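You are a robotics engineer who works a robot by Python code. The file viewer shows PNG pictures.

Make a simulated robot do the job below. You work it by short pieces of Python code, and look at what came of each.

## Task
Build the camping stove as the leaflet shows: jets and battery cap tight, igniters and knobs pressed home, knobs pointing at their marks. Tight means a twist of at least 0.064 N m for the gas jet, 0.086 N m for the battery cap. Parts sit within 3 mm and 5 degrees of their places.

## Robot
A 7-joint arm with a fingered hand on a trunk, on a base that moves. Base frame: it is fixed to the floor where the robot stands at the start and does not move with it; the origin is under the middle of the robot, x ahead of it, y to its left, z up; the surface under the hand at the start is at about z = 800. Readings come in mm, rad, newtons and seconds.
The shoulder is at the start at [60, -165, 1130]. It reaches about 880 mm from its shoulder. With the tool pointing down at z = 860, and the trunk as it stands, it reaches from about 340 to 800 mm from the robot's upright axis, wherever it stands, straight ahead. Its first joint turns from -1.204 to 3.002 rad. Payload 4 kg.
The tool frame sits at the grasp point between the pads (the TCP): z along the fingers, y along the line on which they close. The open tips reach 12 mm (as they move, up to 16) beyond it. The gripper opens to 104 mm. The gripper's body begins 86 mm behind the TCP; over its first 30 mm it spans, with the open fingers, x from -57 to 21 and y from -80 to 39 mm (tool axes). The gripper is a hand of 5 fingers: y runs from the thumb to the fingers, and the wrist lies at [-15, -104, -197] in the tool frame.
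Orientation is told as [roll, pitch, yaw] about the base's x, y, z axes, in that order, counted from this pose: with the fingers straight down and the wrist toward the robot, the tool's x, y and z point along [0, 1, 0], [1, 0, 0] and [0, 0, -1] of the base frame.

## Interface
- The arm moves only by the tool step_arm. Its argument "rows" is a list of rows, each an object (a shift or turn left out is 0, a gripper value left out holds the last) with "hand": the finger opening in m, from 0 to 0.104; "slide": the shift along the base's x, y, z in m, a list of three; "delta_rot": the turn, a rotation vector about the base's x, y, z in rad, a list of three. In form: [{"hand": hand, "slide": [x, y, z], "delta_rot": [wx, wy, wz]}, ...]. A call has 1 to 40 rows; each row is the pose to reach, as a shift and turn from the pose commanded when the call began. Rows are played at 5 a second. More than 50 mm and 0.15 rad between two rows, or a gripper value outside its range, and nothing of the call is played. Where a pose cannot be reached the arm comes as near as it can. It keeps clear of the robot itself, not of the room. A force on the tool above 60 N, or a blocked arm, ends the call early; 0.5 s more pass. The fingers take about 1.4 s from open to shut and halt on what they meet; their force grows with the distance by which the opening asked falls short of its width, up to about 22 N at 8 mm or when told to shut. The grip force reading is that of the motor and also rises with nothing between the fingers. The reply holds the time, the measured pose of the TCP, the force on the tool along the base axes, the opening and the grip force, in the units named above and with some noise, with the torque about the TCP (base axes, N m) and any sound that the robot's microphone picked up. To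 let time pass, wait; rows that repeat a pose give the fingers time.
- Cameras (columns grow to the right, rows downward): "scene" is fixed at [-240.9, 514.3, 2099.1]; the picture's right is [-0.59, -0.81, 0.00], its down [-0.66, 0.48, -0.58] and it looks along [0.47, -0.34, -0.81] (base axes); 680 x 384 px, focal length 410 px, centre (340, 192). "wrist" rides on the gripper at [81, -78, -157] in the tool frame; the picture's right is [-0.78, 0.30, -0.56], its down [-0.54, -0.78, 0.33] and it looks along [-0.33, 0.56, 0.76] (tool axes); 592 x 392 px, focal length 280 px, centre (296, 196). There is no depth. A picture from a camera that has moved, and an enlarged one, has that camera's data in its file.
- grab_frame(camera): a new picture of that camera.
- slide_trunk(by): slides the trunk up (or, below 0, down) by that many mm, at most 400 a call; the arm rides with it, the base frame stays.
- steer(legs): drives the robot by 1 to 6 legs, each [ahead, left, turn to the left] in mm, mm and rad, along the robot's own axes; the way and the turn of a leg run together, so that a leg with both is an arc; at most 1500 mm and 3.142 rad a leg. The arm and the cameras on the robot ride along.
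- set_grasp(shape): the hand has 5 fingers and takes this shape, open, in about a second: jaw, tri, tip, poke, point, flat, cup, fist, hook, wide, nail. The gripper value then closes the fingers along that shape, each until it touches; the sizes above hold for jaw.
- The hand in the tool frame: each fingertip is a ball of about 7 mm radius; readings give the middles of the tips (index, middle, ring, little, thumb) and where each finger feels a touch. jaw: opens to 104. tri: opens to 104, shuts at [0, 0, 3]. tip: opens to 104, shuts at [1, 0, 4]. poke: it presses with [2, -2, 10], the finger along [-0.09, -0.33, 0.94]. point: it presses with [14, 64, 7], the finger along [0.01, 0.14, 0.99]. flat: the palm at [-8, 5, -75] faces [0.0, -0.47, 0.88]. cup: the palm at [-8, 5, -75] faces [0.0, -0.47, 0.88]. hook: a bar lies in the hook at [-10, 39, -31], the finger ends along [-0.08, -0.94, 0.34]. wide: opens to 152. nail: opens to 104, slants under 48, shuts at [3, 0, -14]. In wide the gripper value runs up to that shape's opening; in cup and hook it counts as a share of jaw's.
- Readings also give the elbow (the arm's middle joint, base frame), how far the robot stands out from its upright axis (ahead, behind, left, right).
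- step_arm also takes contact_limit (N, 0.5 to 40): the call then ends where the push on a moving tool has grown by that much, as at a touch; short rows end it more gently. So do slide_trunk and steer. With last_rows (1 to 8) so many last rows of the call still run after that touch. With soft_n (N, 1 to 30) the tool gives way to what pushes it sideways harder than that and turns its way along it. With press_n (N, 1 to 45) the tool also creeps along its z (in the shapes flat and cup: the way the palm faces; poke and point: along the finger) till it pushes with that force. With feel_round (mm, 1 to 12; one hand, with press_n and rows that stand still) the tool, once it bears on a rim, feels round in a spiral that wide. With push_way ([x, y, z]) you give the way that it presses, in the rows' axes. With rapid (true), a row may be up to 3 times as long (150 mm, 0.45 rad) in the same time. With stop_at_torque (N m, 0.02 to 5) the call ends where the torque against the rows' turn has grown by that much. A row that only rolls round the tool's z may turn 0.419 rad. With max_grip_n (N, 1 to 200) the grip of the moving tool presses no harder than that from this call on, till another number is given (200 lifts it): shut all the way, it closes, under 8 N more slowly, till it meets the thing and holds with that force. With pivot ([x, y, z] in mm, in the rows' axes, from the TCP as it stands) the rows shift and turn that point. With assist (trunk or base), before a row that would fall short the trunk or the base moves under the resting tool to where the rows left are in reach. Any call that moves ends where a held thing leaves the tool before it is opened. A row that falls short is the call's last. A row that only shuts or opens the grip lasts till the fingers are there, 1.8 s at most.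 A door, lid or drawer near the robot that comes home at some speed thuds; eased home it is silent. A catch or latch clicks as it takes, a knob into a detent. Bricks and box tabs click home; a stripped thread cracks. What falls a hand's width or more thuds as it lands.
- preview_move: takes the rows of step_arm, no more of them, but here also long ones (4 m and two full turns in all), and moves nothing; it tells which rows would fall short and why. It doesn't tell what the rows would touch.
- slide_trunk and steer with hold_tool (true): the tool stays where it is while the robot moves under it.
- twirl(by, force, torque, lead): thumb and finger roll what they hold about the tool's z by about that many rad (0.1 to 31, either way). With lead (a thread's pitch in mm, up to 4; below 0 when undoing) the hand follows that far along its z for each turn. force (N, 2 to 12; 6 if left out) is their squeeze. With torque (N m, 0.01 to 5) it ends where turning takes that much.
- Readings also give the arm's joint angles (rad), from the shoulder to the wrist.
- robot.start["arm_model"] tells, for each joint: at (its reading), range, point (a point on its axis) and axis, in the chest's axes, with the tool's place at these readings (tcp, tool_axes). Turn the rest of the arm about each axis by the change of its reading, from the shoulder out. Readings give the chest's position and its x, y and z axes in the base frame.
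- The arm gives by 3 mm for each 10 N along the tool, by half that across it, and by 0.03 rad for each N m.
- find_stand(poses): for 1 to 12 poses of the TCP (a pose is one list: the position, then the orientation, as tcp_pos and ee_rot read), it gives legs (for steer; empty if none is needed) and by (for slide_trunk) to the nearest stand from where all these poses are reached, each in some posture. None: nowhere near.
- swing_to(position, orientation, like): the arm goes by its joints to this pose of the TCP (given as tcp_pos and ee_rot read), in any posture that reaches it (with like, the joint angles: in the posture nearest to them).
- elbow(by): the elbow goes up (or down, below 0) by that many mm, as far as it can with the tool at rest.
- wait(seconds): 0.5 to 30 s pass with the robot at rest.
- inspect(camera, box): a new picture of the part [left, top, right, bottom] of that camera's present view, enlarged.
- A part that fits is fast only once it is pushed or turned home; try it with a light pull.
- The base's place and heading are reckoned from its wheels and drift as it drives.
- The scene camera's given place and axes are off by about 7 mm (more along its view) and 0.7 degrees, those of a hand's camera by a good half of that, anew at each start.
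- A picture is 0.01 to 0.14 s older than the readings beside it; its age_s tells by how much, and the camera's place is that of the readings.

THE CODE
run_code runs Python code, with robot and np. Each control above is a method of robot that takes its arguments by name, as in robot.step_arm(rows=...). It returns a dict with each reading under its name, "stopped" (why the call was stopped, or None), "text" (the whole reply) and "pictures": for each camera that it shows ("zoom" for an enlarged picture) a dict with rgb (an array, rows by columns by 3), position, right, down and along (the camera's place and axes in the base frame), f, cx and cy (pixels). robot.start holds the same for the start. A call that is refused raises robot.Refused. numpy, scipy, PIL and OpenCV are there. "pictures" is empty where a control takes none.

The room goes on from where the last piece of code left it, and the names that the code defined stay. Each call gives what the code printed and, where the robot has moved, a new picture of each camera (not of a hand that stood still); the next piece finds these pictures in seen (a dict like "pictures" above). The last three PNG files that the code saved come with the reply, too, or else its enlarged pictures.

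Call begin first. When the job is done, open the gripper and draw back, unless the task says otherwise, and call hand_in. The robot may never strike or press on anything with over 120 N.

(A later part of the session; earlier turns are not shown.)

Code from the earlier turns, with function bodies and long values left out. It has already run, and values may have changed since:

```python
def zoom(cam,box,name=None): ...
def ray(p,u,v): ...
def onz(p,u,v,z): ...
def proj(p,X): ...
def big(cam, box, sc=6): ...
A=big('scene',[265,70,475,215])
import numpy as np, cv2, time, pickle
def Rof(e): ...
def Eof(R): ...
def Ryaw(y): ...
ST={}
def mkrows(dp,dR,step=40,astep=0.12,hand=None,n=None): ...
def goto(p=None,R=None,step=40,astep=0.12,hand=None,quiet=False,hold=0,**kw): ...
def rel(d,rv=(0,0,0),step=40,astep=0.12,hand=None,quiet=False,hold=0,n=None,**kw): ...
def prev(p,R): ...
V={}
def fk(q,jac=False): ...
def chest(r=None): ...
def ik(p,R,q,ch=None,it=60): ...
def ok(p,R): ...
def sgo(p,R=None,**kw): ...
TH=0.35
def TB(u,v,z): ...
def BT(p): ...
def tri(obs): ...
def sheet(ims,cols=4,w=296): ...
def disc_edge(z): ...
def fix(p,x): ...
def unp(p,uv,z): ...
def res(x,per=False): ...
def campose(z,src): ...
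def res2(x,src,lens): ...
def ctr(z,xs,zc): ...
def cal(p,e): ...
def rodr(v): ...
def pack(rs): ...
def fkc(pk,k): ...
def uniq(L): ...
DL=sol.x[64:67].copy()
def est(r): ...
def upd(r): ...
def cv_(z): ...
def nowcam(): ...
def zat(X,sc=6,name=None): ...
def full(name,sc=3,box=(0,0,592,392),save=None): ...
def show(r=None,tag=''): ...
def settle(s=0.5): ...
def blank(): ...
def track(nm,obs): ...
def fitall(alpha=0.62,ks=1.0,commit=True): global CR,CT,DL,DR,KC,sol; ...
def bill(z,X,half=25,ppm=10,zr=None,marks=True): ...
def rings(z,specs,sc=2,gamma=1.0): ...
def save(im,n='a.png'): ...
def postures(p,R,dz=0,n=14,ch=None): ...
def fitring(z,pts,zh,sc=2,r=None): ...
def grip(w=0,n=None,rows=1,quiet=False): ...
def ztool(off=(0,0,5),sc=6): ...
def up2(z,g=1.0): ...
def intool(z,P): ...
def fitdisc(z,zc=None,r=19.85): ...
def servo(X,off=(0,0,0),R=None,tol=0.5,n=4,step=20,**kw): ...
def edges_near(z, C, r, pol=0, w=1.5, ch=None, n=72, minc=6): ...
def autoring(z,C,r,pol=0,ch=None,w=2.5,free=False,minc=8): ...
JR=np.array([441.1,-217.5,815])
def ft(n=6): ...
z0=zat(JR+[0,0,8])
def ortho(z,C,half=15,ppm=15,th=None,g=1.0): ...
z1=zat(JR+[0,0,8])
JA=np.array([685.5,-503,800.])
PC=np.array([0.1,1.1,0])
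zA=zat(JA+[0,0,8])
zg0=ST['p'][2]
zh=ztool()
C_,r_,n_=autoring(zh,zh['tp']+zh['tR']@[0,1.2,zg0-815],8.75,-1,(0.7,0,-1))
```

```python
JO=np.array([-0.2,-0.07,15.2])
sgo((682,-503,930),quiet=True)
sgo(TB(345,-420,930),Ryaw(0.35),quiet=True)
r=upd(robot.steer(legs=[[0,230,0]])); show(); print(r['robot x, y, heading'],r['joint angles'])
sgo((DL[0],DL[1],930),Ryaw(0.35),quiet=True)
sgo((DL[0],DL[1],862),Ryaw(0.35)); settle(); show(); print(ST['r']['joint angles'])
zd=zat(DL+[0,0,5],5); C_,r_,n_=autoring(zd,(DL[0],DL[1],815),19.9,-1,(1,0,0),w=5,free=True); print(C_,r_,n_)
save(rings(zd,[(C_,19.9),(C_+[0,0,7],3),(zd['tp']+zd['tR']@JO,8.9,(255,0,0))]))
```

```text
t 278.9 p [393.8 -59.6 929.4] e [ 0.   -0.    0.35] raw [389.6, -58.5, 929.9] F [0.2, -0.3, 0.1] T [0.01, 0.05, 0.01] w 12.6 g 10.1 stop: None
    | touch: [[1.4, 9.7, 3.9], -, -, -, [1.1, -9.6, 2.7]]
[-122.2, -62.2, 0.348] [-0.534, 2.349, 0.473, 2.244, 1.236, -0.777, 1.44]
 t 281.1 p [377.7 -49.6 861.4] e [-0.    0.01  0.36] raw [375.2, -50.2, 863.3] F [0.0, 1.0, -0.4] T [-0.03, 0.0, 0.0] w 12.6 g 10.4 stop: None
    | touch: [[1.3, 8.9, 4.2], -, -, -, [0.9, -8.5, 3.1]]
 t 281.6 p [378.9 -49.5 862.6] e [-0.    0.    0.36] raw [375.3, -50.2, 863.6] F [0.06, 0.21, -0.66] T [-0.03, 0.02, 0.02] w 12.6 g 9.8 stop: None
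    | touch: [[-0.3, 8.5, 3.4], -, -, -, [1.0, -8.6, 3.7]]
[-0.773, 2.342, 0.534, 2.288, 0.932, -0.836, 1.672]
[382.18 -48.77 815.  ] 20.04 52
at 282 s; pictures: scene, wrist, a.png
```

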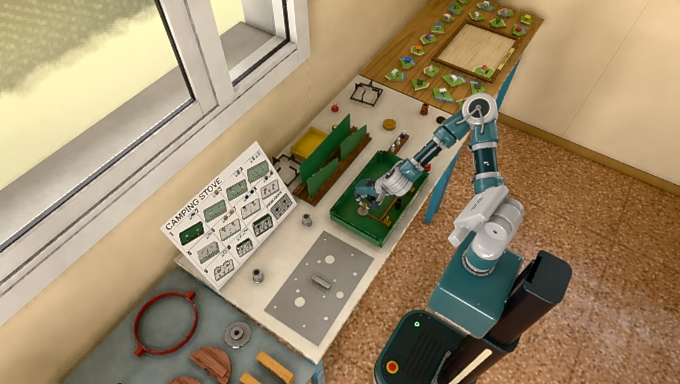

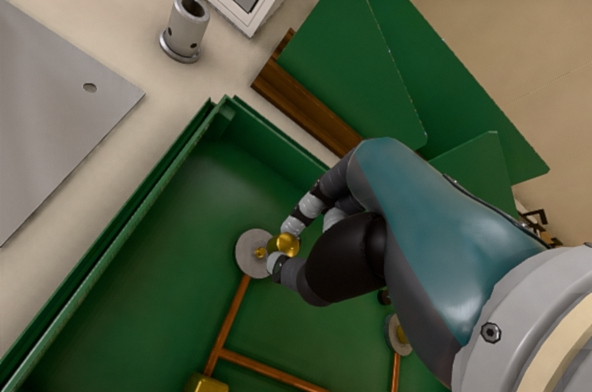

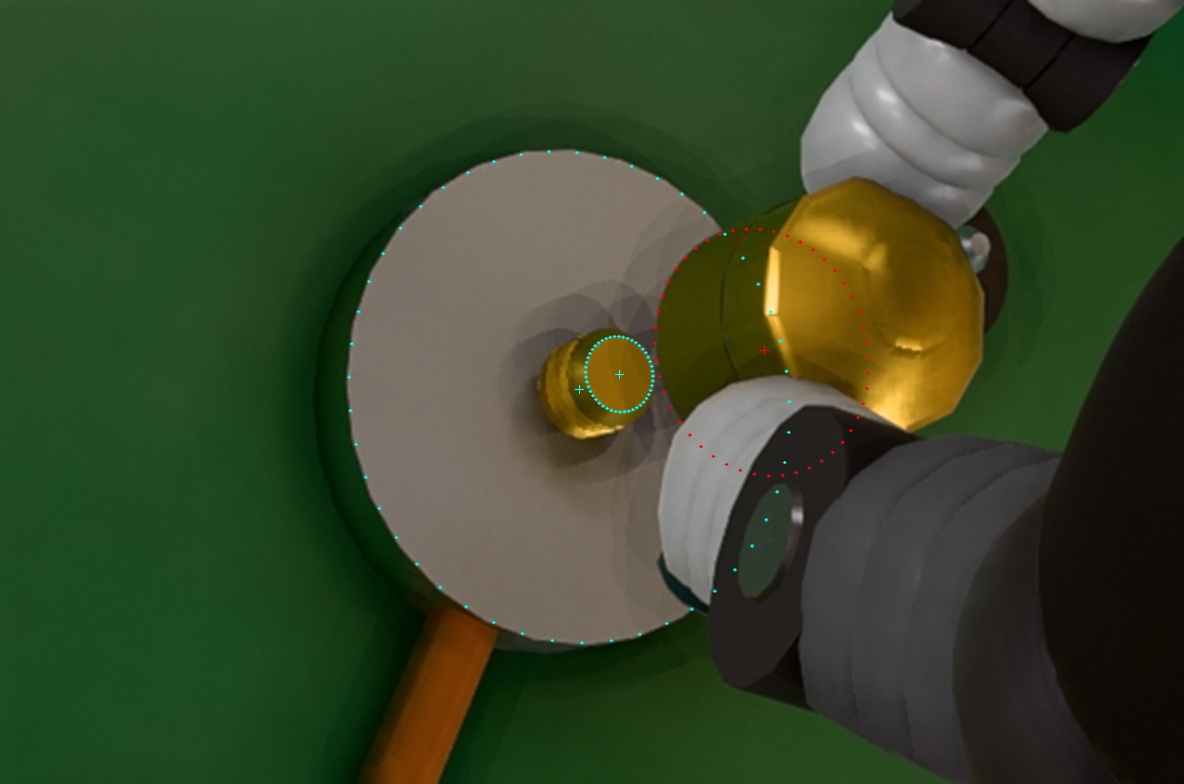

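```python
JL=np.array([381.9,-48.6,815.])
servo(JL+[0,0,11.5],JO,Ryaw(0.35),n=3)
def discfix(C0):
    zd=zat(C0+[0,0,5],5); C_,r_,n_=autoring(zd,C0,19.9,-1,(1,0,0),free=True)
    # move along the ray until the radius is 19.92
    Cs=zd['position']+(C_-zd['position'])*19.92/r_
    return zd,C_,r_,n_,Cs
zd,C_,r_,n_,Cs=discfix(JL); jet=ST['p']+ST['R']@JO; print(C_,r_,n_,Cs,'jet',jet)
tgt=(C_+Cs)/2; d=tgt-jet; print(d); assert np.linalg.norm(d[:2])<2
if np.linalg.norm(d[:2])>0.3: rel((d[0],d[1],0),quiet=True); settle()
r=rel((0,0,-12),step=0.7,contact_limit=2.5); settle(); show(); print('jet',ST['p']+ST['R']@JO)
zd,C_,r_,n_,Cs=discfix(JL); print(C_,r_,n_,Cs)
save(rings(zd,[(C_,19.9),(zd['tp']+zd['tR']@JO,8.9,(255,0,0)),(zd['tp']+zd['tR']@JO+[0,0,15],8.9,(255,0,0))]))
```

```text
servo 1 err [-0.06 -0.01  0.39] rot [ 3.3  -3.29  0.73] mrad
[381.59 -48.91 815.  ] 19.97 44 [381.34 -48.79 815.47] jet [381.96 -48.59 826.11]
[ -0.5   -0.26 -10.88]
 t 286.8 p [381.8 -48.5 833.9] e [-0.    0.    0.35] raw [379.6, -47.4, 834.6] F [-1.5, -0.2, 0.2] T [0.01, -0.05, -0.04] w 12.7 g 10.5 stop: stopped in row 14: the force on the tool changed by as much as was asked; the commanded pose now lies on the row's line, as far along as the tool got
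    | touch: [[1.7, 8.0, 4.1], -, -, -, [-0.4, -9.0, 3.2]]
    | stopped in row 14: the force on the tool changed by as much as was asked; the commanded pose now lies on the row's line, as far along as the tool got
 t 287.3 p [381.8 -48.5 833.9] e [-0.    0.    0.35] raw [379.6, -47.4, 834.7] F [-1.47, -0.18, 0.03] T [-0.01, -0.01, -0.01] w 12.7 g 9.9 stop: None
    | touch: [[0.9, 7.4, 3.9], -, -, -, [0.1, -8.8, 2.9]]
jet [381.78 -48.75 818.68]
[381.61 -48.94 815.  ] 19.94 42 [381.51 -48.89 815.18]
at 287 s; pictures: scene, wrist, a.png
```

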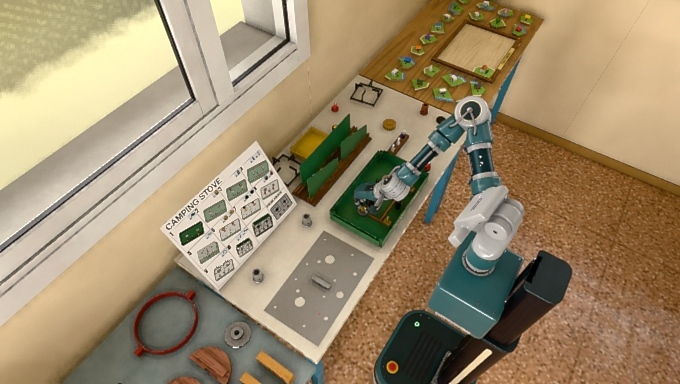

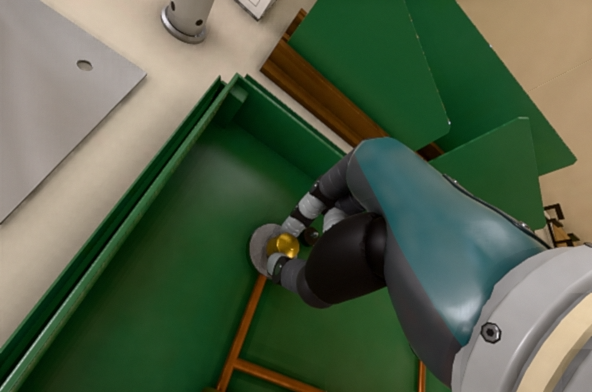

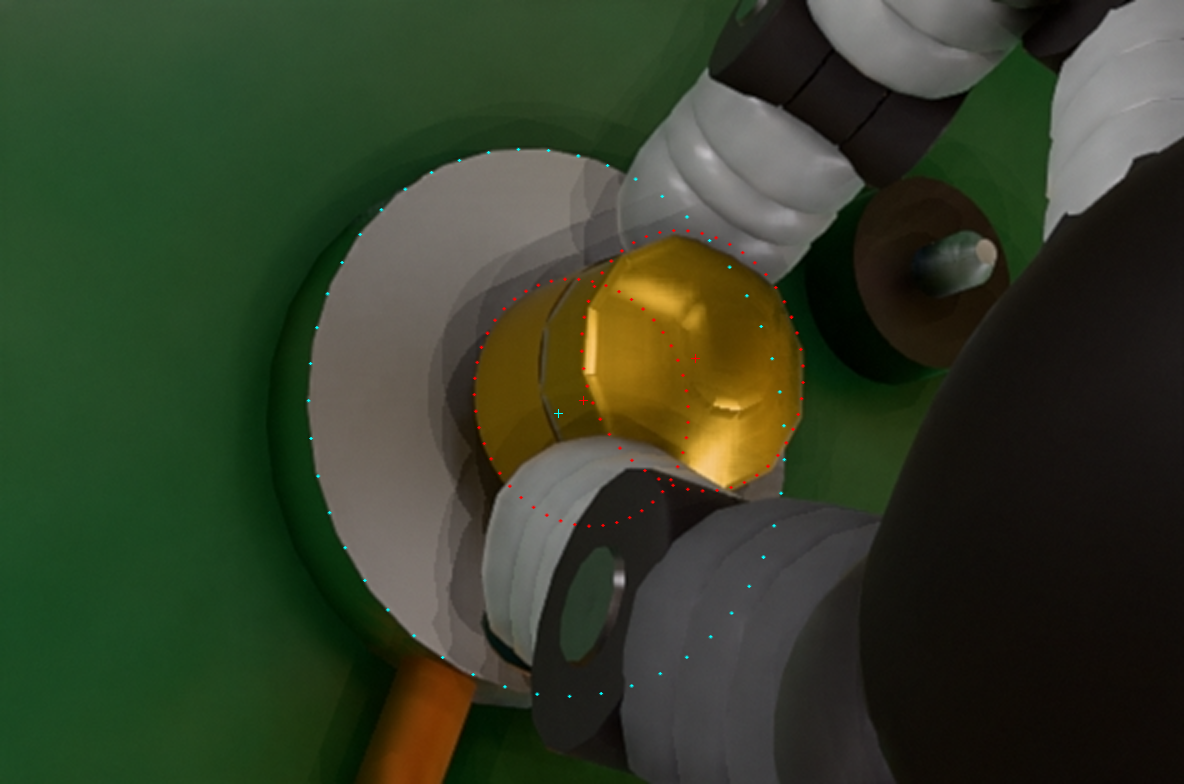

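```python
r=upd(robot.twirl(by=3.14,force=8,torque=0.05,lead=2)); show()
settle(); rel((0,0,min(0,831.8-ST['p'][2])),quiet=True)
r=upd(robot.twirl(by=9.4,force=8,torque=0.05,lead=1.5)); show()
settle(); show()
zd,C_,r_,n_,Cs=discfix(JL); print(C_,r_,n_,Cs)
save(rings(zd,[(C_,19.9),(C_,8.9,(255,0,0)),(C_+[0,0,15],8.9,(255,0,0))]))
```

```text
t 298.1 p [381.7 -48.9 832.4] e [-0.    0.01  0.35] raw [379.9, -47.5, 833.8] F [0.4, 0.6, -0.3] T [-0.02, -0.01, 0.02] w 20.3 g 0.1 stop: None
    | fingers rolled: 3.299
    | strokes: 5
 t 325.6 p [381.6 -48.9 829.9] e [-0.    0.01  0.35] raw [380.5, -49.1, 829.8] F [-1.06, -0.61, 0.14] T [-0.02, 0.02, 0.04] w 19.9 g 0.1 stop: None
    | fingers rolled: 9.495
    | strokes: 12
 t 326.1 p [381.6 -48.9 829.9] e [-0.    0.01  0.35] raw [380.6, -49.2, 829.9] F [-0.01, -0.1, -0.06] T [-0.02, -0.02, -0.02] w 22.0 g 0.1 stop: None
[380.71 -48.73 815.  ] 19.89 47 [380.86 -48.8  814.74]
at 326 s; pictures: scene, wrist, a.png
```

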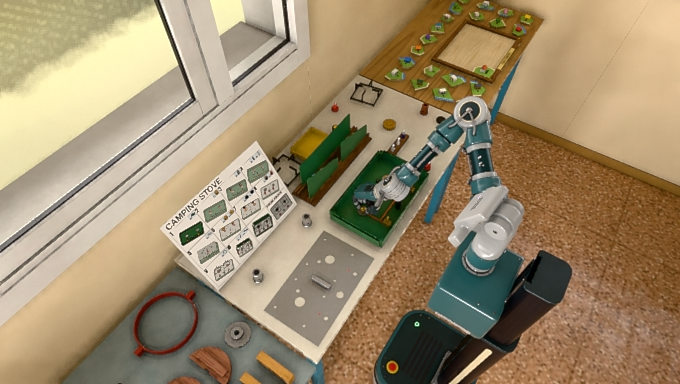

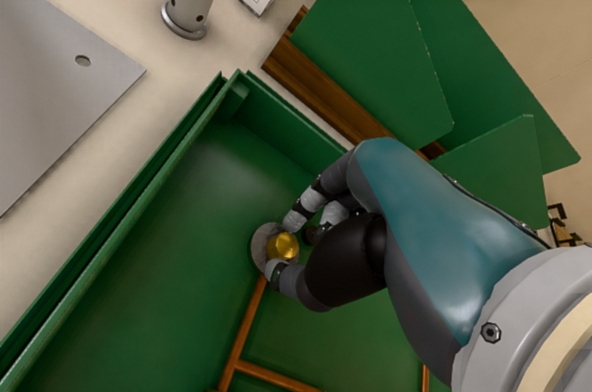

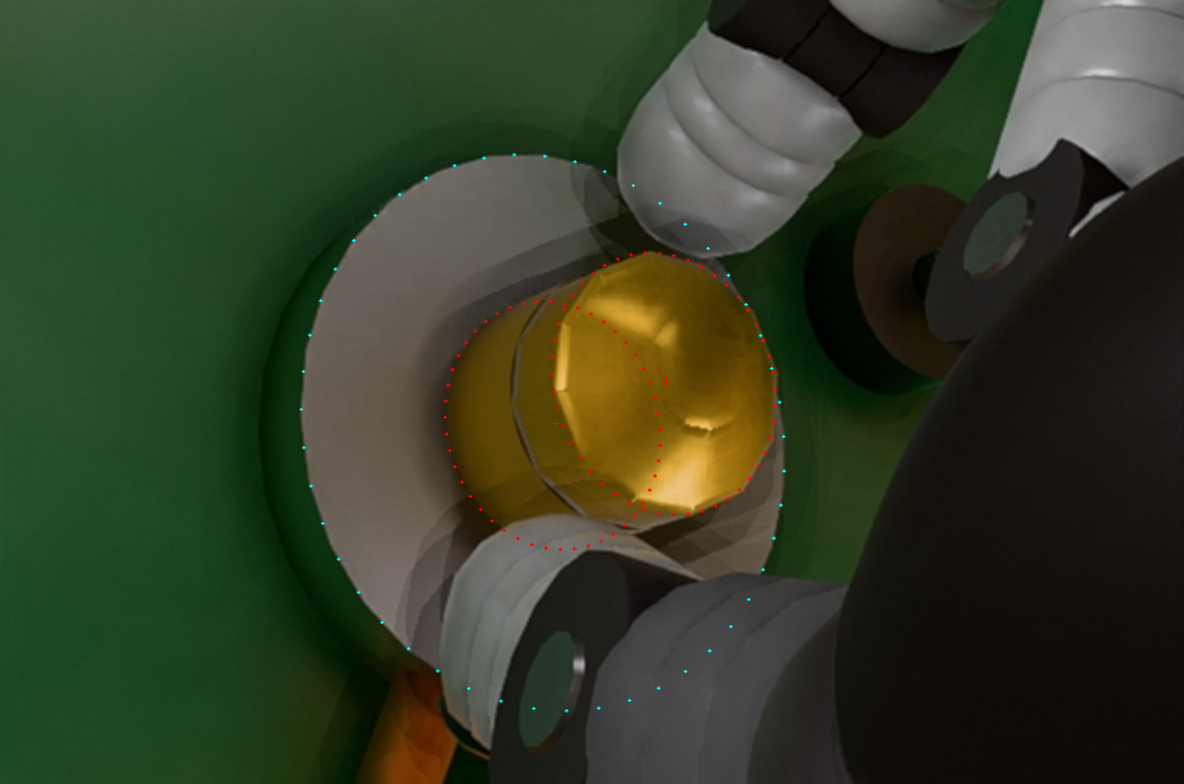

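```python
np.set_printoptions(precision=3)
def tighten(target,maxturn=0.7,gn=14,step=0.06,pc=(0.2,0,0)):
    grip(0,gn,quiet=True); f0=ft(3); print('shut',f0)
    tot=0
    while tot<maxturn:
        F_=np.array(ST['r']['mean force']); d=np.r_[np.clip(F_[:2]*0.15,-0.5,0.5),np.clip((F_[2])*0.15,-0.4,0.4)]
        r=rel(d,(0,0,-step),quiet=True,pivot=list(ST['R']@np.array(pc,float))); tot+=step
        f=ft(3)
        if f[1][2]>target*0.65: f=ft(10)
        print(round(tot,2),f[0],round(f[1][2],3))
        if f[1][2]>=target: return True
    return False
z0=zat(JL+[0,0,8])
done=tighten(0.092); print(done)
z1=zat(JL+[0,0,8]); save(np.hstack([ortho(z0,JL+[0,0,15]),ortho(z1,JL+[0,0,15])]))
```

```text
shut (array([-0.56 ,  0.153,  0.053]), array([-0.027, -0.02 ,  0.007]), np.float64(0.009428090415820633))
0.06 [-0.207  1.63   0.07 ] 0.013
0.12 [-0.173 -2.93   0.147] -0.013
0.18 [ 0.597 -2.59   0.617] 0.0
0.24 [-1.13  -1.133 -0.163] 0.02
0.3 [ 0.443 -1.803 -0.173] 0.01
0.36 [-0.393 -0.85   0.093] 0.013
0.42 [ 0.273 -1.707  0.127] 0.007
0.48 [ 0.687  2.    -0.07 ] 0.017
0.54 [-0.49   2.277 -0.117] -0.01
0.6 [0.72  2.277 0.13 ] 0.013
0.66 [-0.18   1.803 -0.227] 0.023
0.72 [0.7   1.133 0.14 ] 0.003
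False
at 355 s; pictures: scene, wrist, a.png
```

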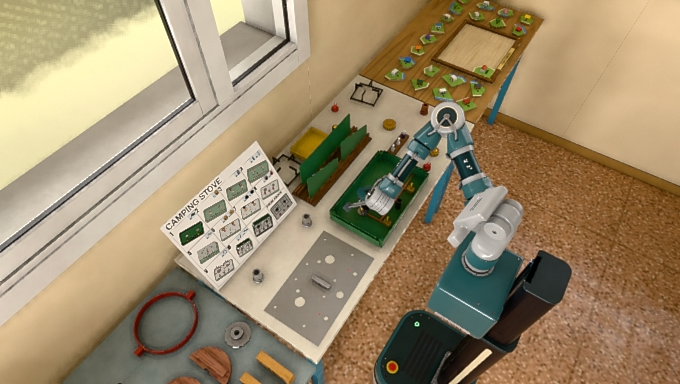

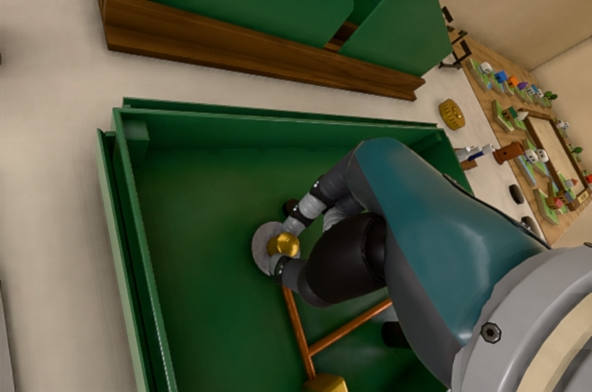

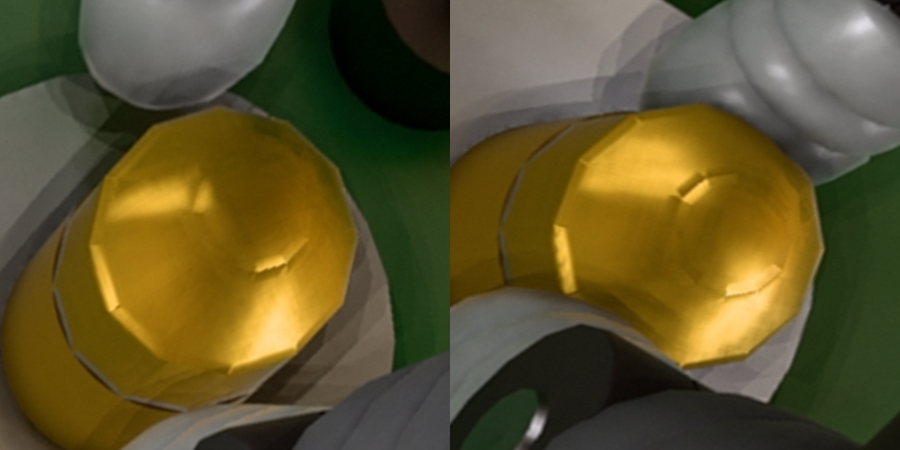

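```python
def regrip(C,yaw,w=30,lift=14,zg=829.5):
    grip(w,quiet=True); rel((0,0,lift),quiet=True)
    goto((C[0],C[1],zg+lift),Ryaw(yaw),quiet=True)
    servo((C[0],C[1],zg),(0.2,0.2,0),Ryaw(yaw),n=3)
JL=np.array([381.2,-48.8,815])
regrip(JL,0.9)
done=tighten(0.092,maxturn=1.25,step=0.08); print(done)
```

```text
servo 2 err [0.107 0.301 0.369] rot [-2.189 -2.031 -1.84 ] mrad
shut (array([ 2.587, -1.06 , -0.047]), array([ 0.03 , -0.027,  0.013]), np.float64(0.030912061651652344))
0.08 [ 3.42  -1.3    0.087] 0.027
0.16 [ 3.337 -3.67  -0.03 ] 0.027
0.24 [ 1.98  -2.403  0.11 ] 0.023
0.32 [ 1.027 -1.16   0.   ] 0.0
0.4 [ 1.093 -1.28  -0.263] 0.013
0.48 [-2.13   3.003 -2.46 ] 0.03
0.56 [-0.987  4.503 -0.17 ] 0.037
0.64 [-2.084  1.466  0.068] 0.048
0.72 [-1.013  2.21   0.113] 0.037
0.8 [-2.25  -0.889 -0.07 ] 0.076
0.88 [-1.677 -1.327 -0.128] 0.118
True
at 405 s; pictures: scene, wrist
```

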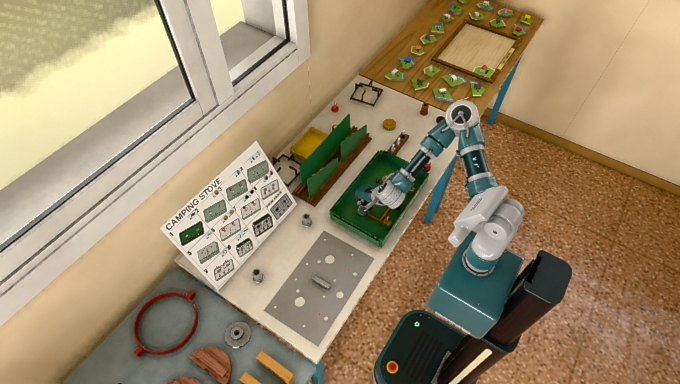

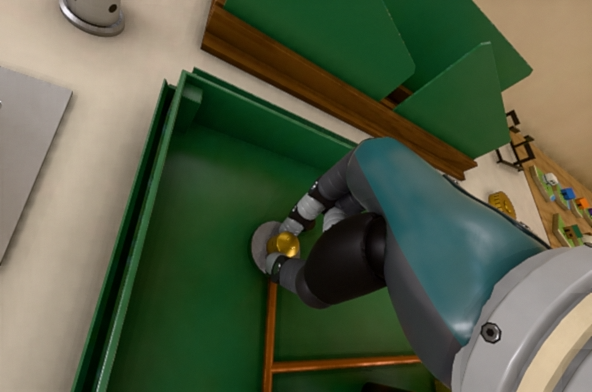

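```python
np.set_printoptions(precision=2)
grip(32,quiet=True); settle(); rel((0,0,30),step=15,quiet=True); sgo((JL[0],JL[1],940),Ryaw(0.35),quiet=True)
r=upd(robot.set_grasp(shape='tri')); print(r['fingertips'])
T1=np.array([464,151,800.])
sgo((450,100,960),Ryaw(0.35),quiet=True); settle(); show(); t1a=zat(T1+[0,0,25],4)
sgo((460,130,960),Ryaw(1.3),quiet=True); settle(); show(); t1b=zat(T1+[0,0,25],4); print(ST['r']['joint angles'])
save(up2(t1a),'a.png'); save(up2(t1b),'b.png')
```

```text
[[8.2, 58.0, 3.4], [-8.8, 52.8, 3.7], [-24.6, -7.2, -55.6], [-36.1, -8.3, -62.2], [-1.0, -57.1, 2.2]]
 t 413.3 p [449.8  98.4 961.3] e [-0.01  0.    0.35] raw [448.2, 98.9, 962.6] F [0.02, -0.43, 0.24] T [-0.04, -0.01, -0.02] w 98.0 g 0.1 stop: None
PREVIEW: would fall short: row 7 (row 7: joint 1, 2 at its end (1 is at the shoulder); short by 3.0 mm and 0.052 rad; another posture of the arm reaches the last pose; with assist the robot looks for a place from which the rows are in reach)
Traceback (most recent call last):
  File "code49", line 7, in <module>
    sgo((460,130,960),Ryaw(1.3),quiet=True); settle(); show(); t1b=zat(T1+[0,0,25],4); print(ST['r']['joint angles'])
    ~~~^^^^^^^^^^^^^^^^^^^^^^^^^^^^^^^^^^^^
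AssertionError: not reachable
at 413 s; pictures: scene, wrist, 799_zoom.png
```

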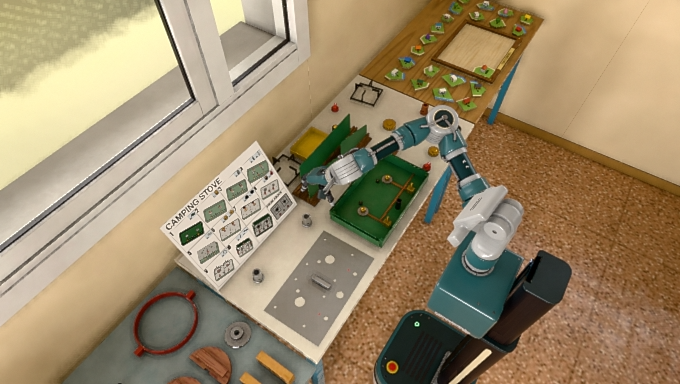

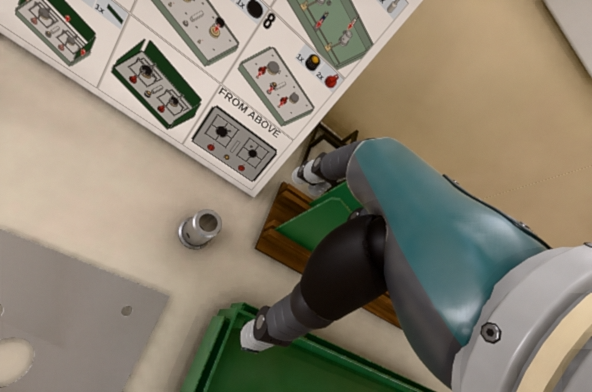

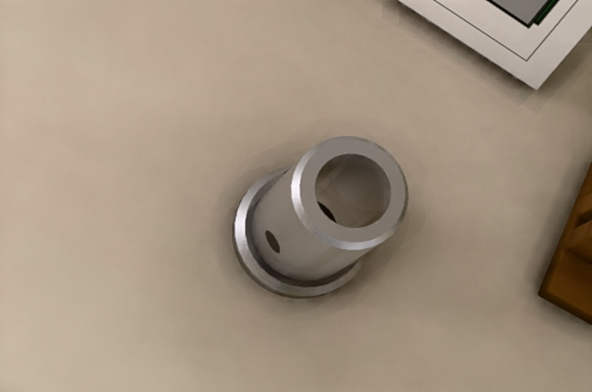

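```python
g=full('t1',2)
for nm,uv in dict(leafcorner=(506,392),rack1=(510,496),rack2=(566,364)).items(): print(nm,BT(onz(g,*uv,800)))
r=upd(robot.steer(legs=[[0,170,0]],hold_tool=True)); show(); print(r['robot x, y, heading'],r['joint angles'])
settle(); t1a=zat(T1+[0,0,25],4)
sgo((450,120,960),Ryaw(1.3),quiet=True); settle(); show(); t1b=zat(T1+[0,0,25],4); print(ST['r']['joint angles'])
save(up2(t1a),'a.png'); save(up2(t1b),'b.png')
```

```text
leafcorner [571.21 -67.57 800.  ]
rack1 [508.13 -98.92 800.  ]
rack2 [619.6  -99.65 800.  ]
 t 417.4 p [452.   97.9 960.2] e [-0.    0.    0.35] raw [448.5, 96.2, 962.7] F [-0.6, -1.0, -0.8] T [-0.03, -0.02, 0.0] w 98.0 g 0.1 stop: None
[-177.5, 97.0, 0.345] [-1.1, 2.161, 1.197, 1.82, 1.323, -1.103, 0.918]
 t 420.4 p [450.4 120.1 960.9] e [ 0.01 -0.    1.3 ] raw [445.6, 120.7, 961.4] F [0.04, -0.1, 0.38] T [0.0, -0.02, -0.03] w 98.0 g 0.0 stop: None
[-1.009, 2.25, 0.967, 1.518, 2.271, -0.878, -0.593]
at 420 s; pictures: scene, wrist, a.png, b.png
```

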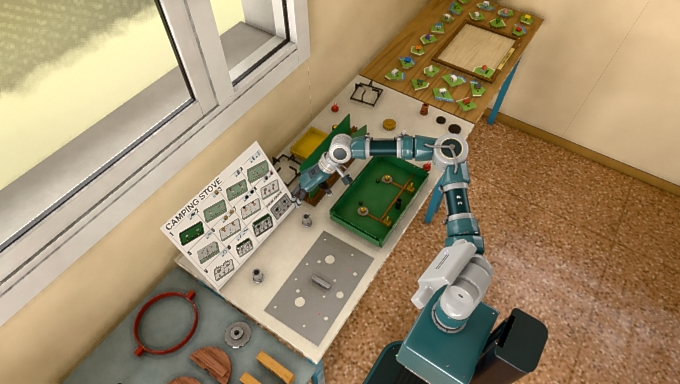

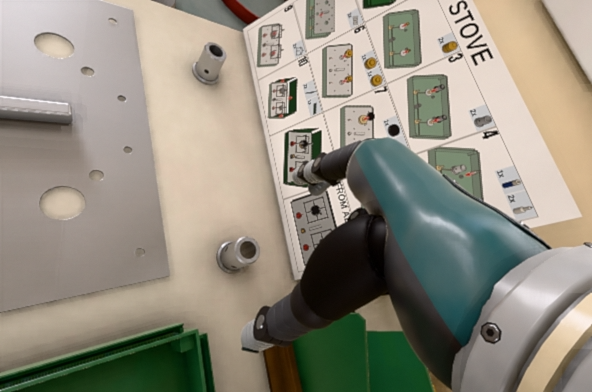

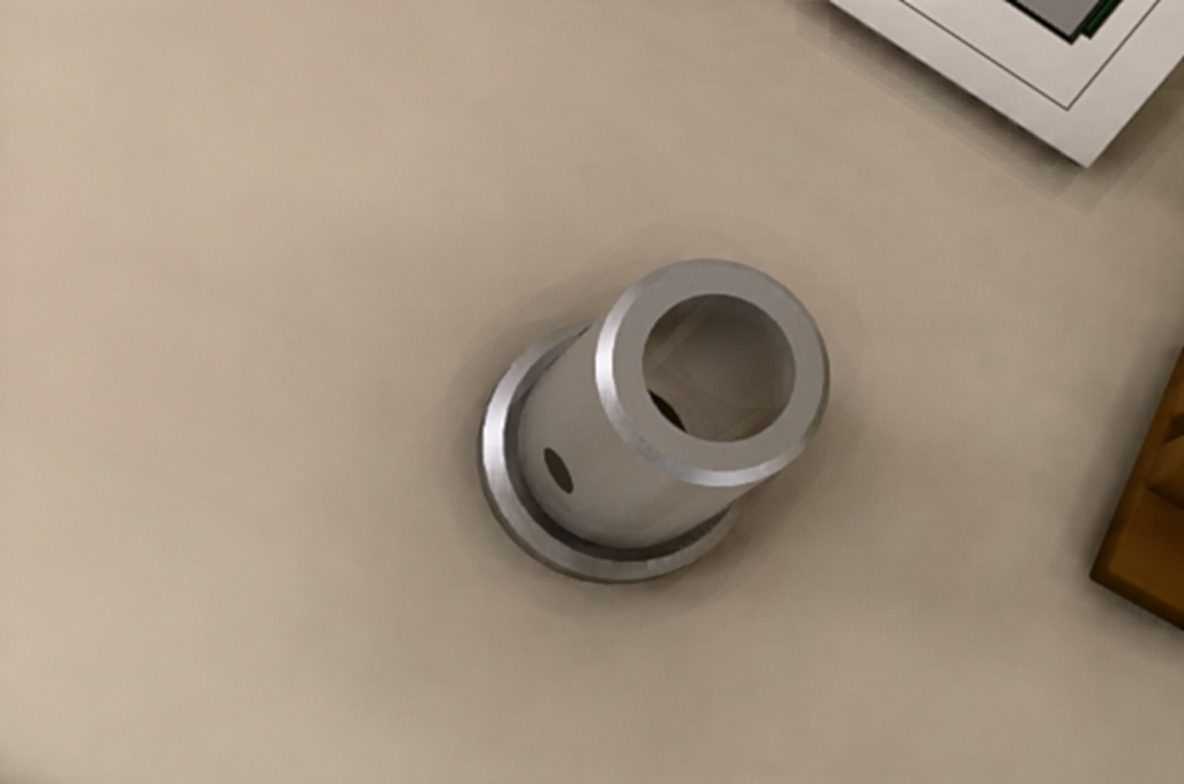

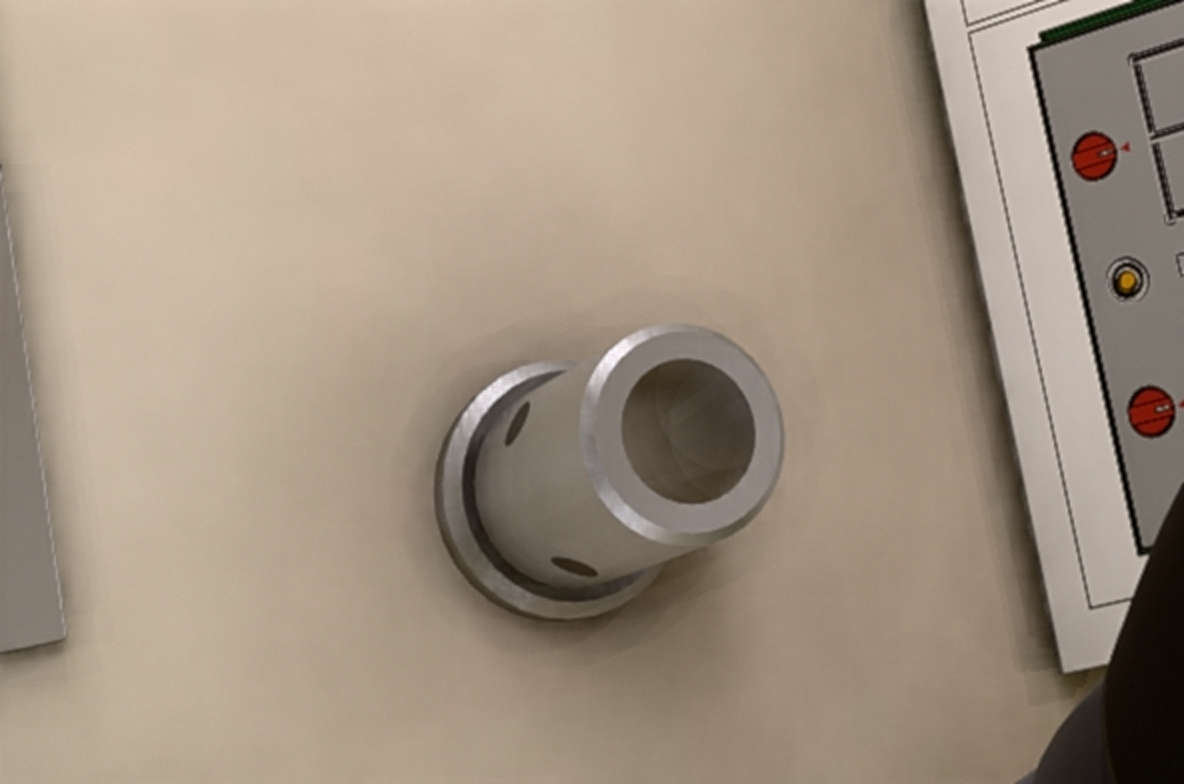

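```python
X,e=tri([(t1a,719/2,368/2),(t1b,689/2,431/2)]); print(X,e,BT(X))
for z in (t1a,t1b):
    C_,r_,n_=autoring(z,X,10,1,free=True); print('inner',C_,r_,n_)
    C_,r_,n_=autoring(z,X-[0,0,1.5],15.5,0,free=True,w=1.5); print('outer',C_,r_,n_)
print(fitring(t1a,[(478,450),(490,510),(540,562),(620,584),(690,562)],800),fitring(t1b,[(434,490),(450,555),(500,603),(570,620),(630,600)],800))
def oncyl(z,u,v,C,r):
    o,d=ray(z,u,v); a=d[:2]@d[:2]; w=o[:2]-np.array(C)[:2]; b=w@d[:2]; c=w@w-r*r
    t=(-b-np.sqrt(b*b-a*c))/a; P=o+t*d; return P,np.degrees(np.arctan2(P[1]-C[1],P[0]-C[0])-TH)
for z,uv in [(t1a,(558,470)),(t1b,(517,423)),(t1b,(574,567))]: print(oncyl(z,uv[0]/2,uv[1]/2,X,15.5))
# shield heights
print(BT(tri([(V['s0'],436,235),(A,255,657)])[0]),BT(tri([(V['s0'],540,212),(A,208,580)])[0]))
```

```text
[470.02 143.66 846.03] [0.2 0.2] [490.79 -26.22 846.03]
inner [470.01 143.58 846.03] 9.66 72
outer [469.99 143.6  844.53] 14.88 62
inner [470.31 143.73 846.03] 9.66 72
outer [470.3  143.76 844.53] 14.9 61
(array([470.04, 143.56,  18.63]), np.float64(0.09)) (array([470.94, 145.01,  19.73]), np.float64(0.13))
(array([454.83, 146.71, 821.66]), np.float64(148.59038595635596))
(array([454.76, 146.33, 822.35]), np.float64(150.0080755793778))
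(array([466.35, 128.6 , 822.21]), np.float64(-123.77444817307044))
[ 536.35 -104.42  935.27] [ 596.82 -136.83  934.15]
at 420 s; pictures: none, as the robot has not moved
```

```python
T1=np.array([470.1,143.65,846.])
sgo((455,135,975),Ryaw(0.35),quiet=True,hand=52)
sgo((T1[0],T1[1],975),Ryaw(0.35),quiet=True); sgo((T1[0],T1[1],875),Ryaw(0.35),quiet=True,step=25); settle(); show(); print(ST['r']['fingertips'])
z=zat(T1,5); C_,r_,n_=autoring(z,T1,9.68,1,free=True); print(C_,r_,n_)
servo((C_[0],C_[1],839),(0,0,0),Ryaw(0.35),step=12,n=3)
z=zat(T1,5); C_,r_,n_=autoring(z,C_,9.68,1,free=True); print(C_,r_,n_,intool(z,C_)); save(rings(z,[(C_,9.68)]))
```

```text
t 425.3 p [471.9 142.3 874.3] e [ 0.   -0.    0.34] raw [467.4, 143.5, 875.3] F [-0.06, -0.21, 0.0] T [-0.02, -0.01, 0.0] w 51.7 g 0.0 stop: None
[[9.3, 32.9, 3.6], [-9.3, 33.3, 4.1], [-24.6, -7.2, -55.6], [-36.1, -8.3, -62.2], [-0.4, -33.5, 3.3]]
[470.61 142.62 846.  ] 9.7 65
servo 2 err [ 0.09 -0.38 -0.49] rot [-3.57  1.31 -1.78] mrad
[470.99 142.57 846.  ] 9.75 42 [-0.55  0.31 -6.52]
at 428 s; pictures: scene, wrist, a.png
```

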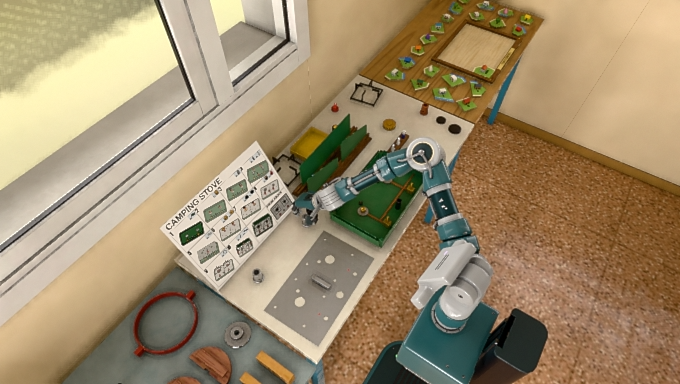

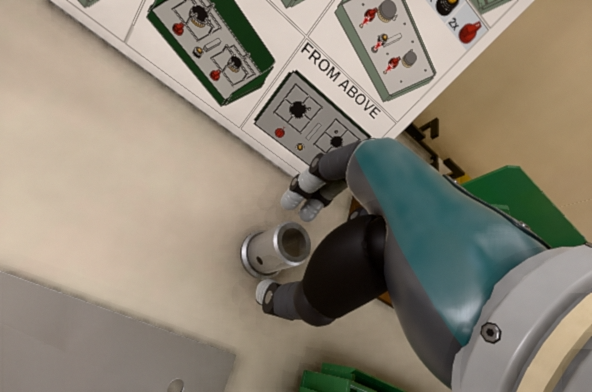

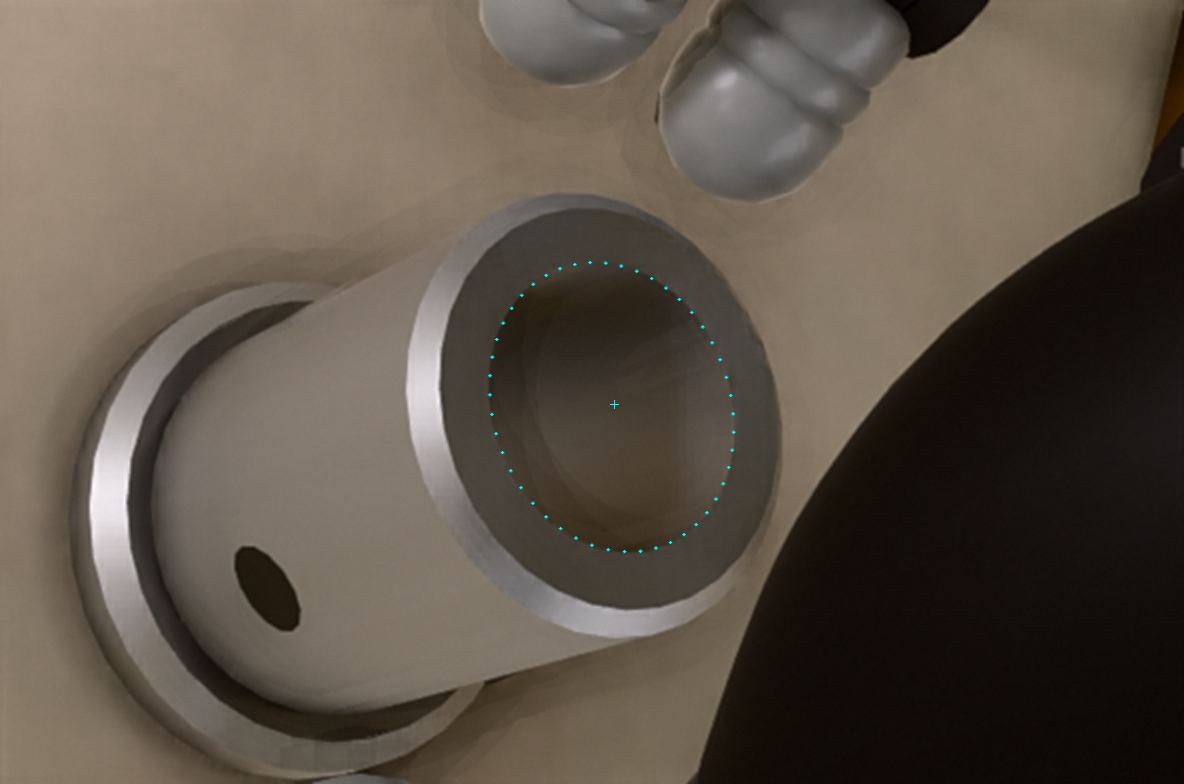

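```python
grip(0,10); zg0=ST['p'][2]
rel((0,0,30),step=8); settle(); show()
def tubeinhand(zg0):
    zh=ztool((0,0,10),4); top=zh['tp']+zh['tR']@[0,1,zg0-846]
    Ct,r_,n_=autoring(zh,top,9.72,1,free=True); Cb,rb,nb=autoring(zh,Ct-[0,0,46],18.6,0,w=1.5)
    print('top',intool(zh,Ct),r_,n_,'bottom',intool(zh,Cb),nb)
    return zh,Ct,Cb
zh,Ct,Cb=tubeinhand(zg0)
save(rings(zh,[(Ct,9.72),(Ct-[0,0,46],18.7),(Ct-[0,0,41],15,(255,0,0))]))
```

```text
t 429.7 p [469.7 143.3 839.1] e [ 0.   -0.    0.35] raw [465.3, 144.6, 839.7] F [0.12, 0.06, 0.16] T [-0.01, 0.0, 0.01] w 20.4 g 6.8 stop: None
    | touch: [[6.4, 11.9, 5.3], [-5.7, 12.3, 4.0], -, -, [0.0, -14.5, 3.3]]
    tips [9.4, 15.3, 5.2] [0.0, -20.3, 2.6]
 t 431.0 p [470.4 142.8 868.9] e [ 0.   -0.    0.35] raw [466.8, 143.4, 868.8] F [0.2, 0.0, -1.1] T [-0.01, 0.03, -0.01] w 20.5 g 7.0 stop: None
    | touch: [[6.1, 12.0, 3.8], [-5.8, 12.1, 4.7], -, -, [0.7, -14.7, 2.8]]
 t 431.5 p [471.4 142.7 869.2] e [ 0.   -0.    0.35] raw [466.9, 143.7, 868.7] F [0.09, 0.1, -0.7] T [0.02, 0.01, -0.02] w 20.5 g 7.1 stop: None
    | touch: [[6.1, 11.7, 3.9], [-5.8, 12.9, 4.2], -, -, [0.0, -14.7, 2.5]]
top [-0.58 -0.86 -6.9 ] 9.73 29 bottom [-1.18 -1.25 39.1 ] 28
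at 431 s; pictures: scene, wrist, a.png
```

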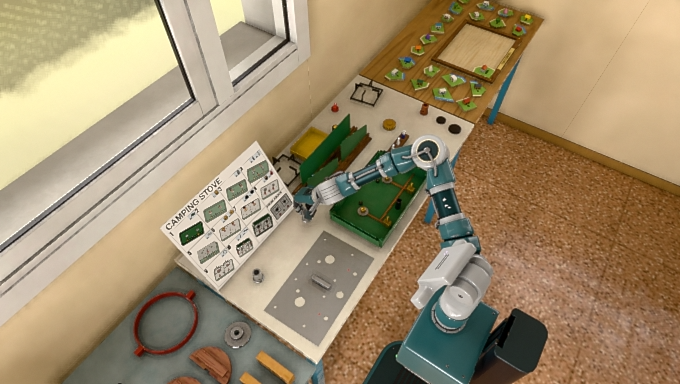

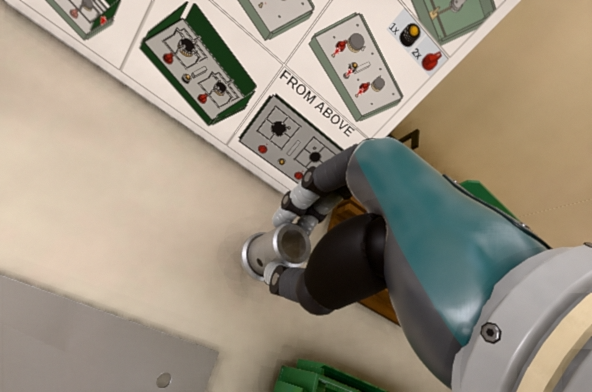

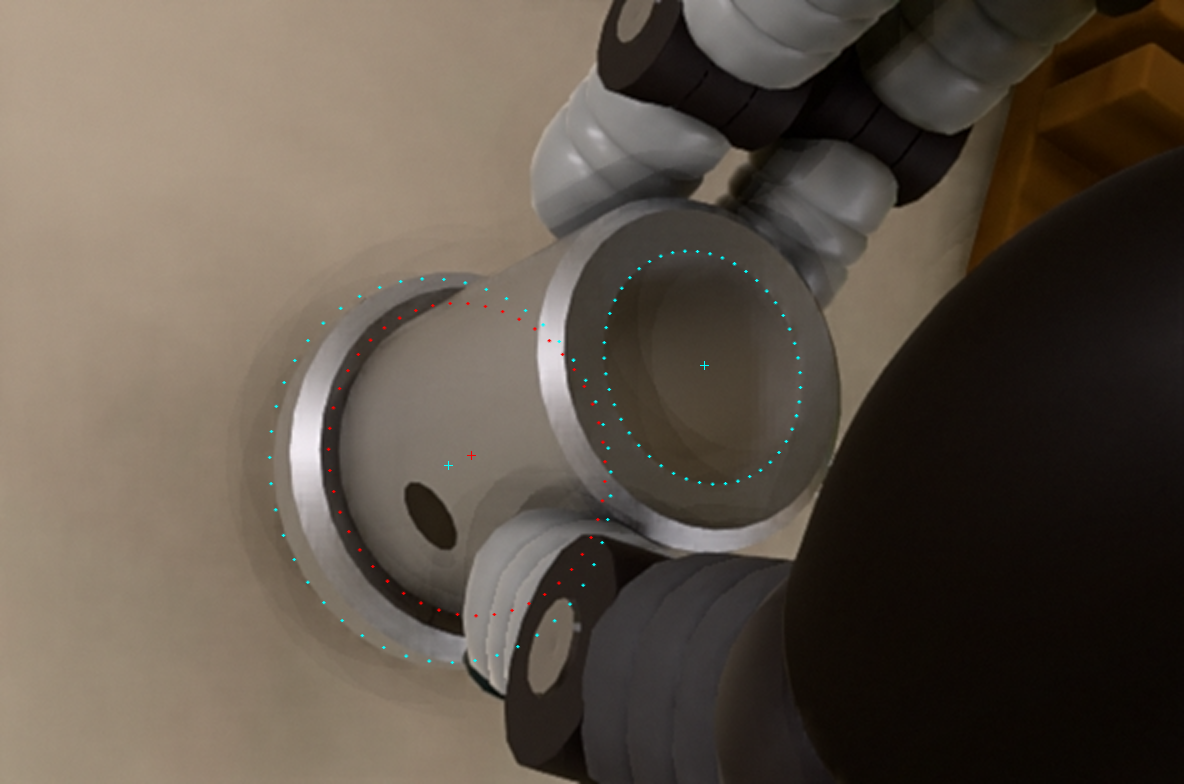

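```python
TO=np.array([-0.7,-0.9,39.1])
sgo((470,143,940),quiet=True)
sgo(TB(345,-60,940),Ryaw(0.6),quiet=True)
r=upd(robot.steer(legs=[[0,-290,0]])); show(); print(r['robot x, y, heading'],r['joint angles'])
sgo((JR[0],JR[1],940),Ryaw(0.89),quiet=True)
sgo((JR[0],JR[1],910),Ryaw(0.89),quiet=True); settle(); show(); print(ST['r']['joint angles'])
zd=zat(JR+[0,0,10],4); C_,r_,n_=autoring(zd,JR,19.9,-1,(1,0,0),w=6,free=True); print(C_,r_,n_)
save(rings(zd,[(C_,19.9),(C_+[0,0,15],8.9),(zd['tp']+zd['tR']@TO,18.7,(255,0,0))]))
```

```text
t 436.1 p [ 443.3 -206.3  940.2] e [-0.   0.   0.6] raw [439.0, -204.7, 941.2] F [-0.3, -0.8, -1.7] T [-0.03, 0.03, -0.03] w 20.1 g 9.7 stop: None
    | touch: [[6.3, 11.9, 3.9], [-6.3, 12.9, 3.6], -, -, [-0.4, -16.3, 2.8]]
[-77.7, -175.3, 0.353] [-0.546, 2.03, 0.576, 2.203, 1.405, -0.834, 0.827]
 t 438.9 p [ 442.1 -217.8  908.9] e [-0.01  0.    0.89] raw [438.2, -217.2, 909.7] F [0.13, 0.04, -0.36] T [0.0, 0.02, 0.0] w 19.2 g 6.9 stop: None
    | touch: [[6.2, 10.4, 4.0], [-5.9, 12.5, 4.1], -, -, [-0.4, -16.5, 2.8]]
[-0.6, 1.937, 0.538, 2.15, 1.567, -0.709, 0.328]
[ 440.27 -215.4   815.  ] 20.03 4
at 439 s; pictures: scene, wrist, a.png
```

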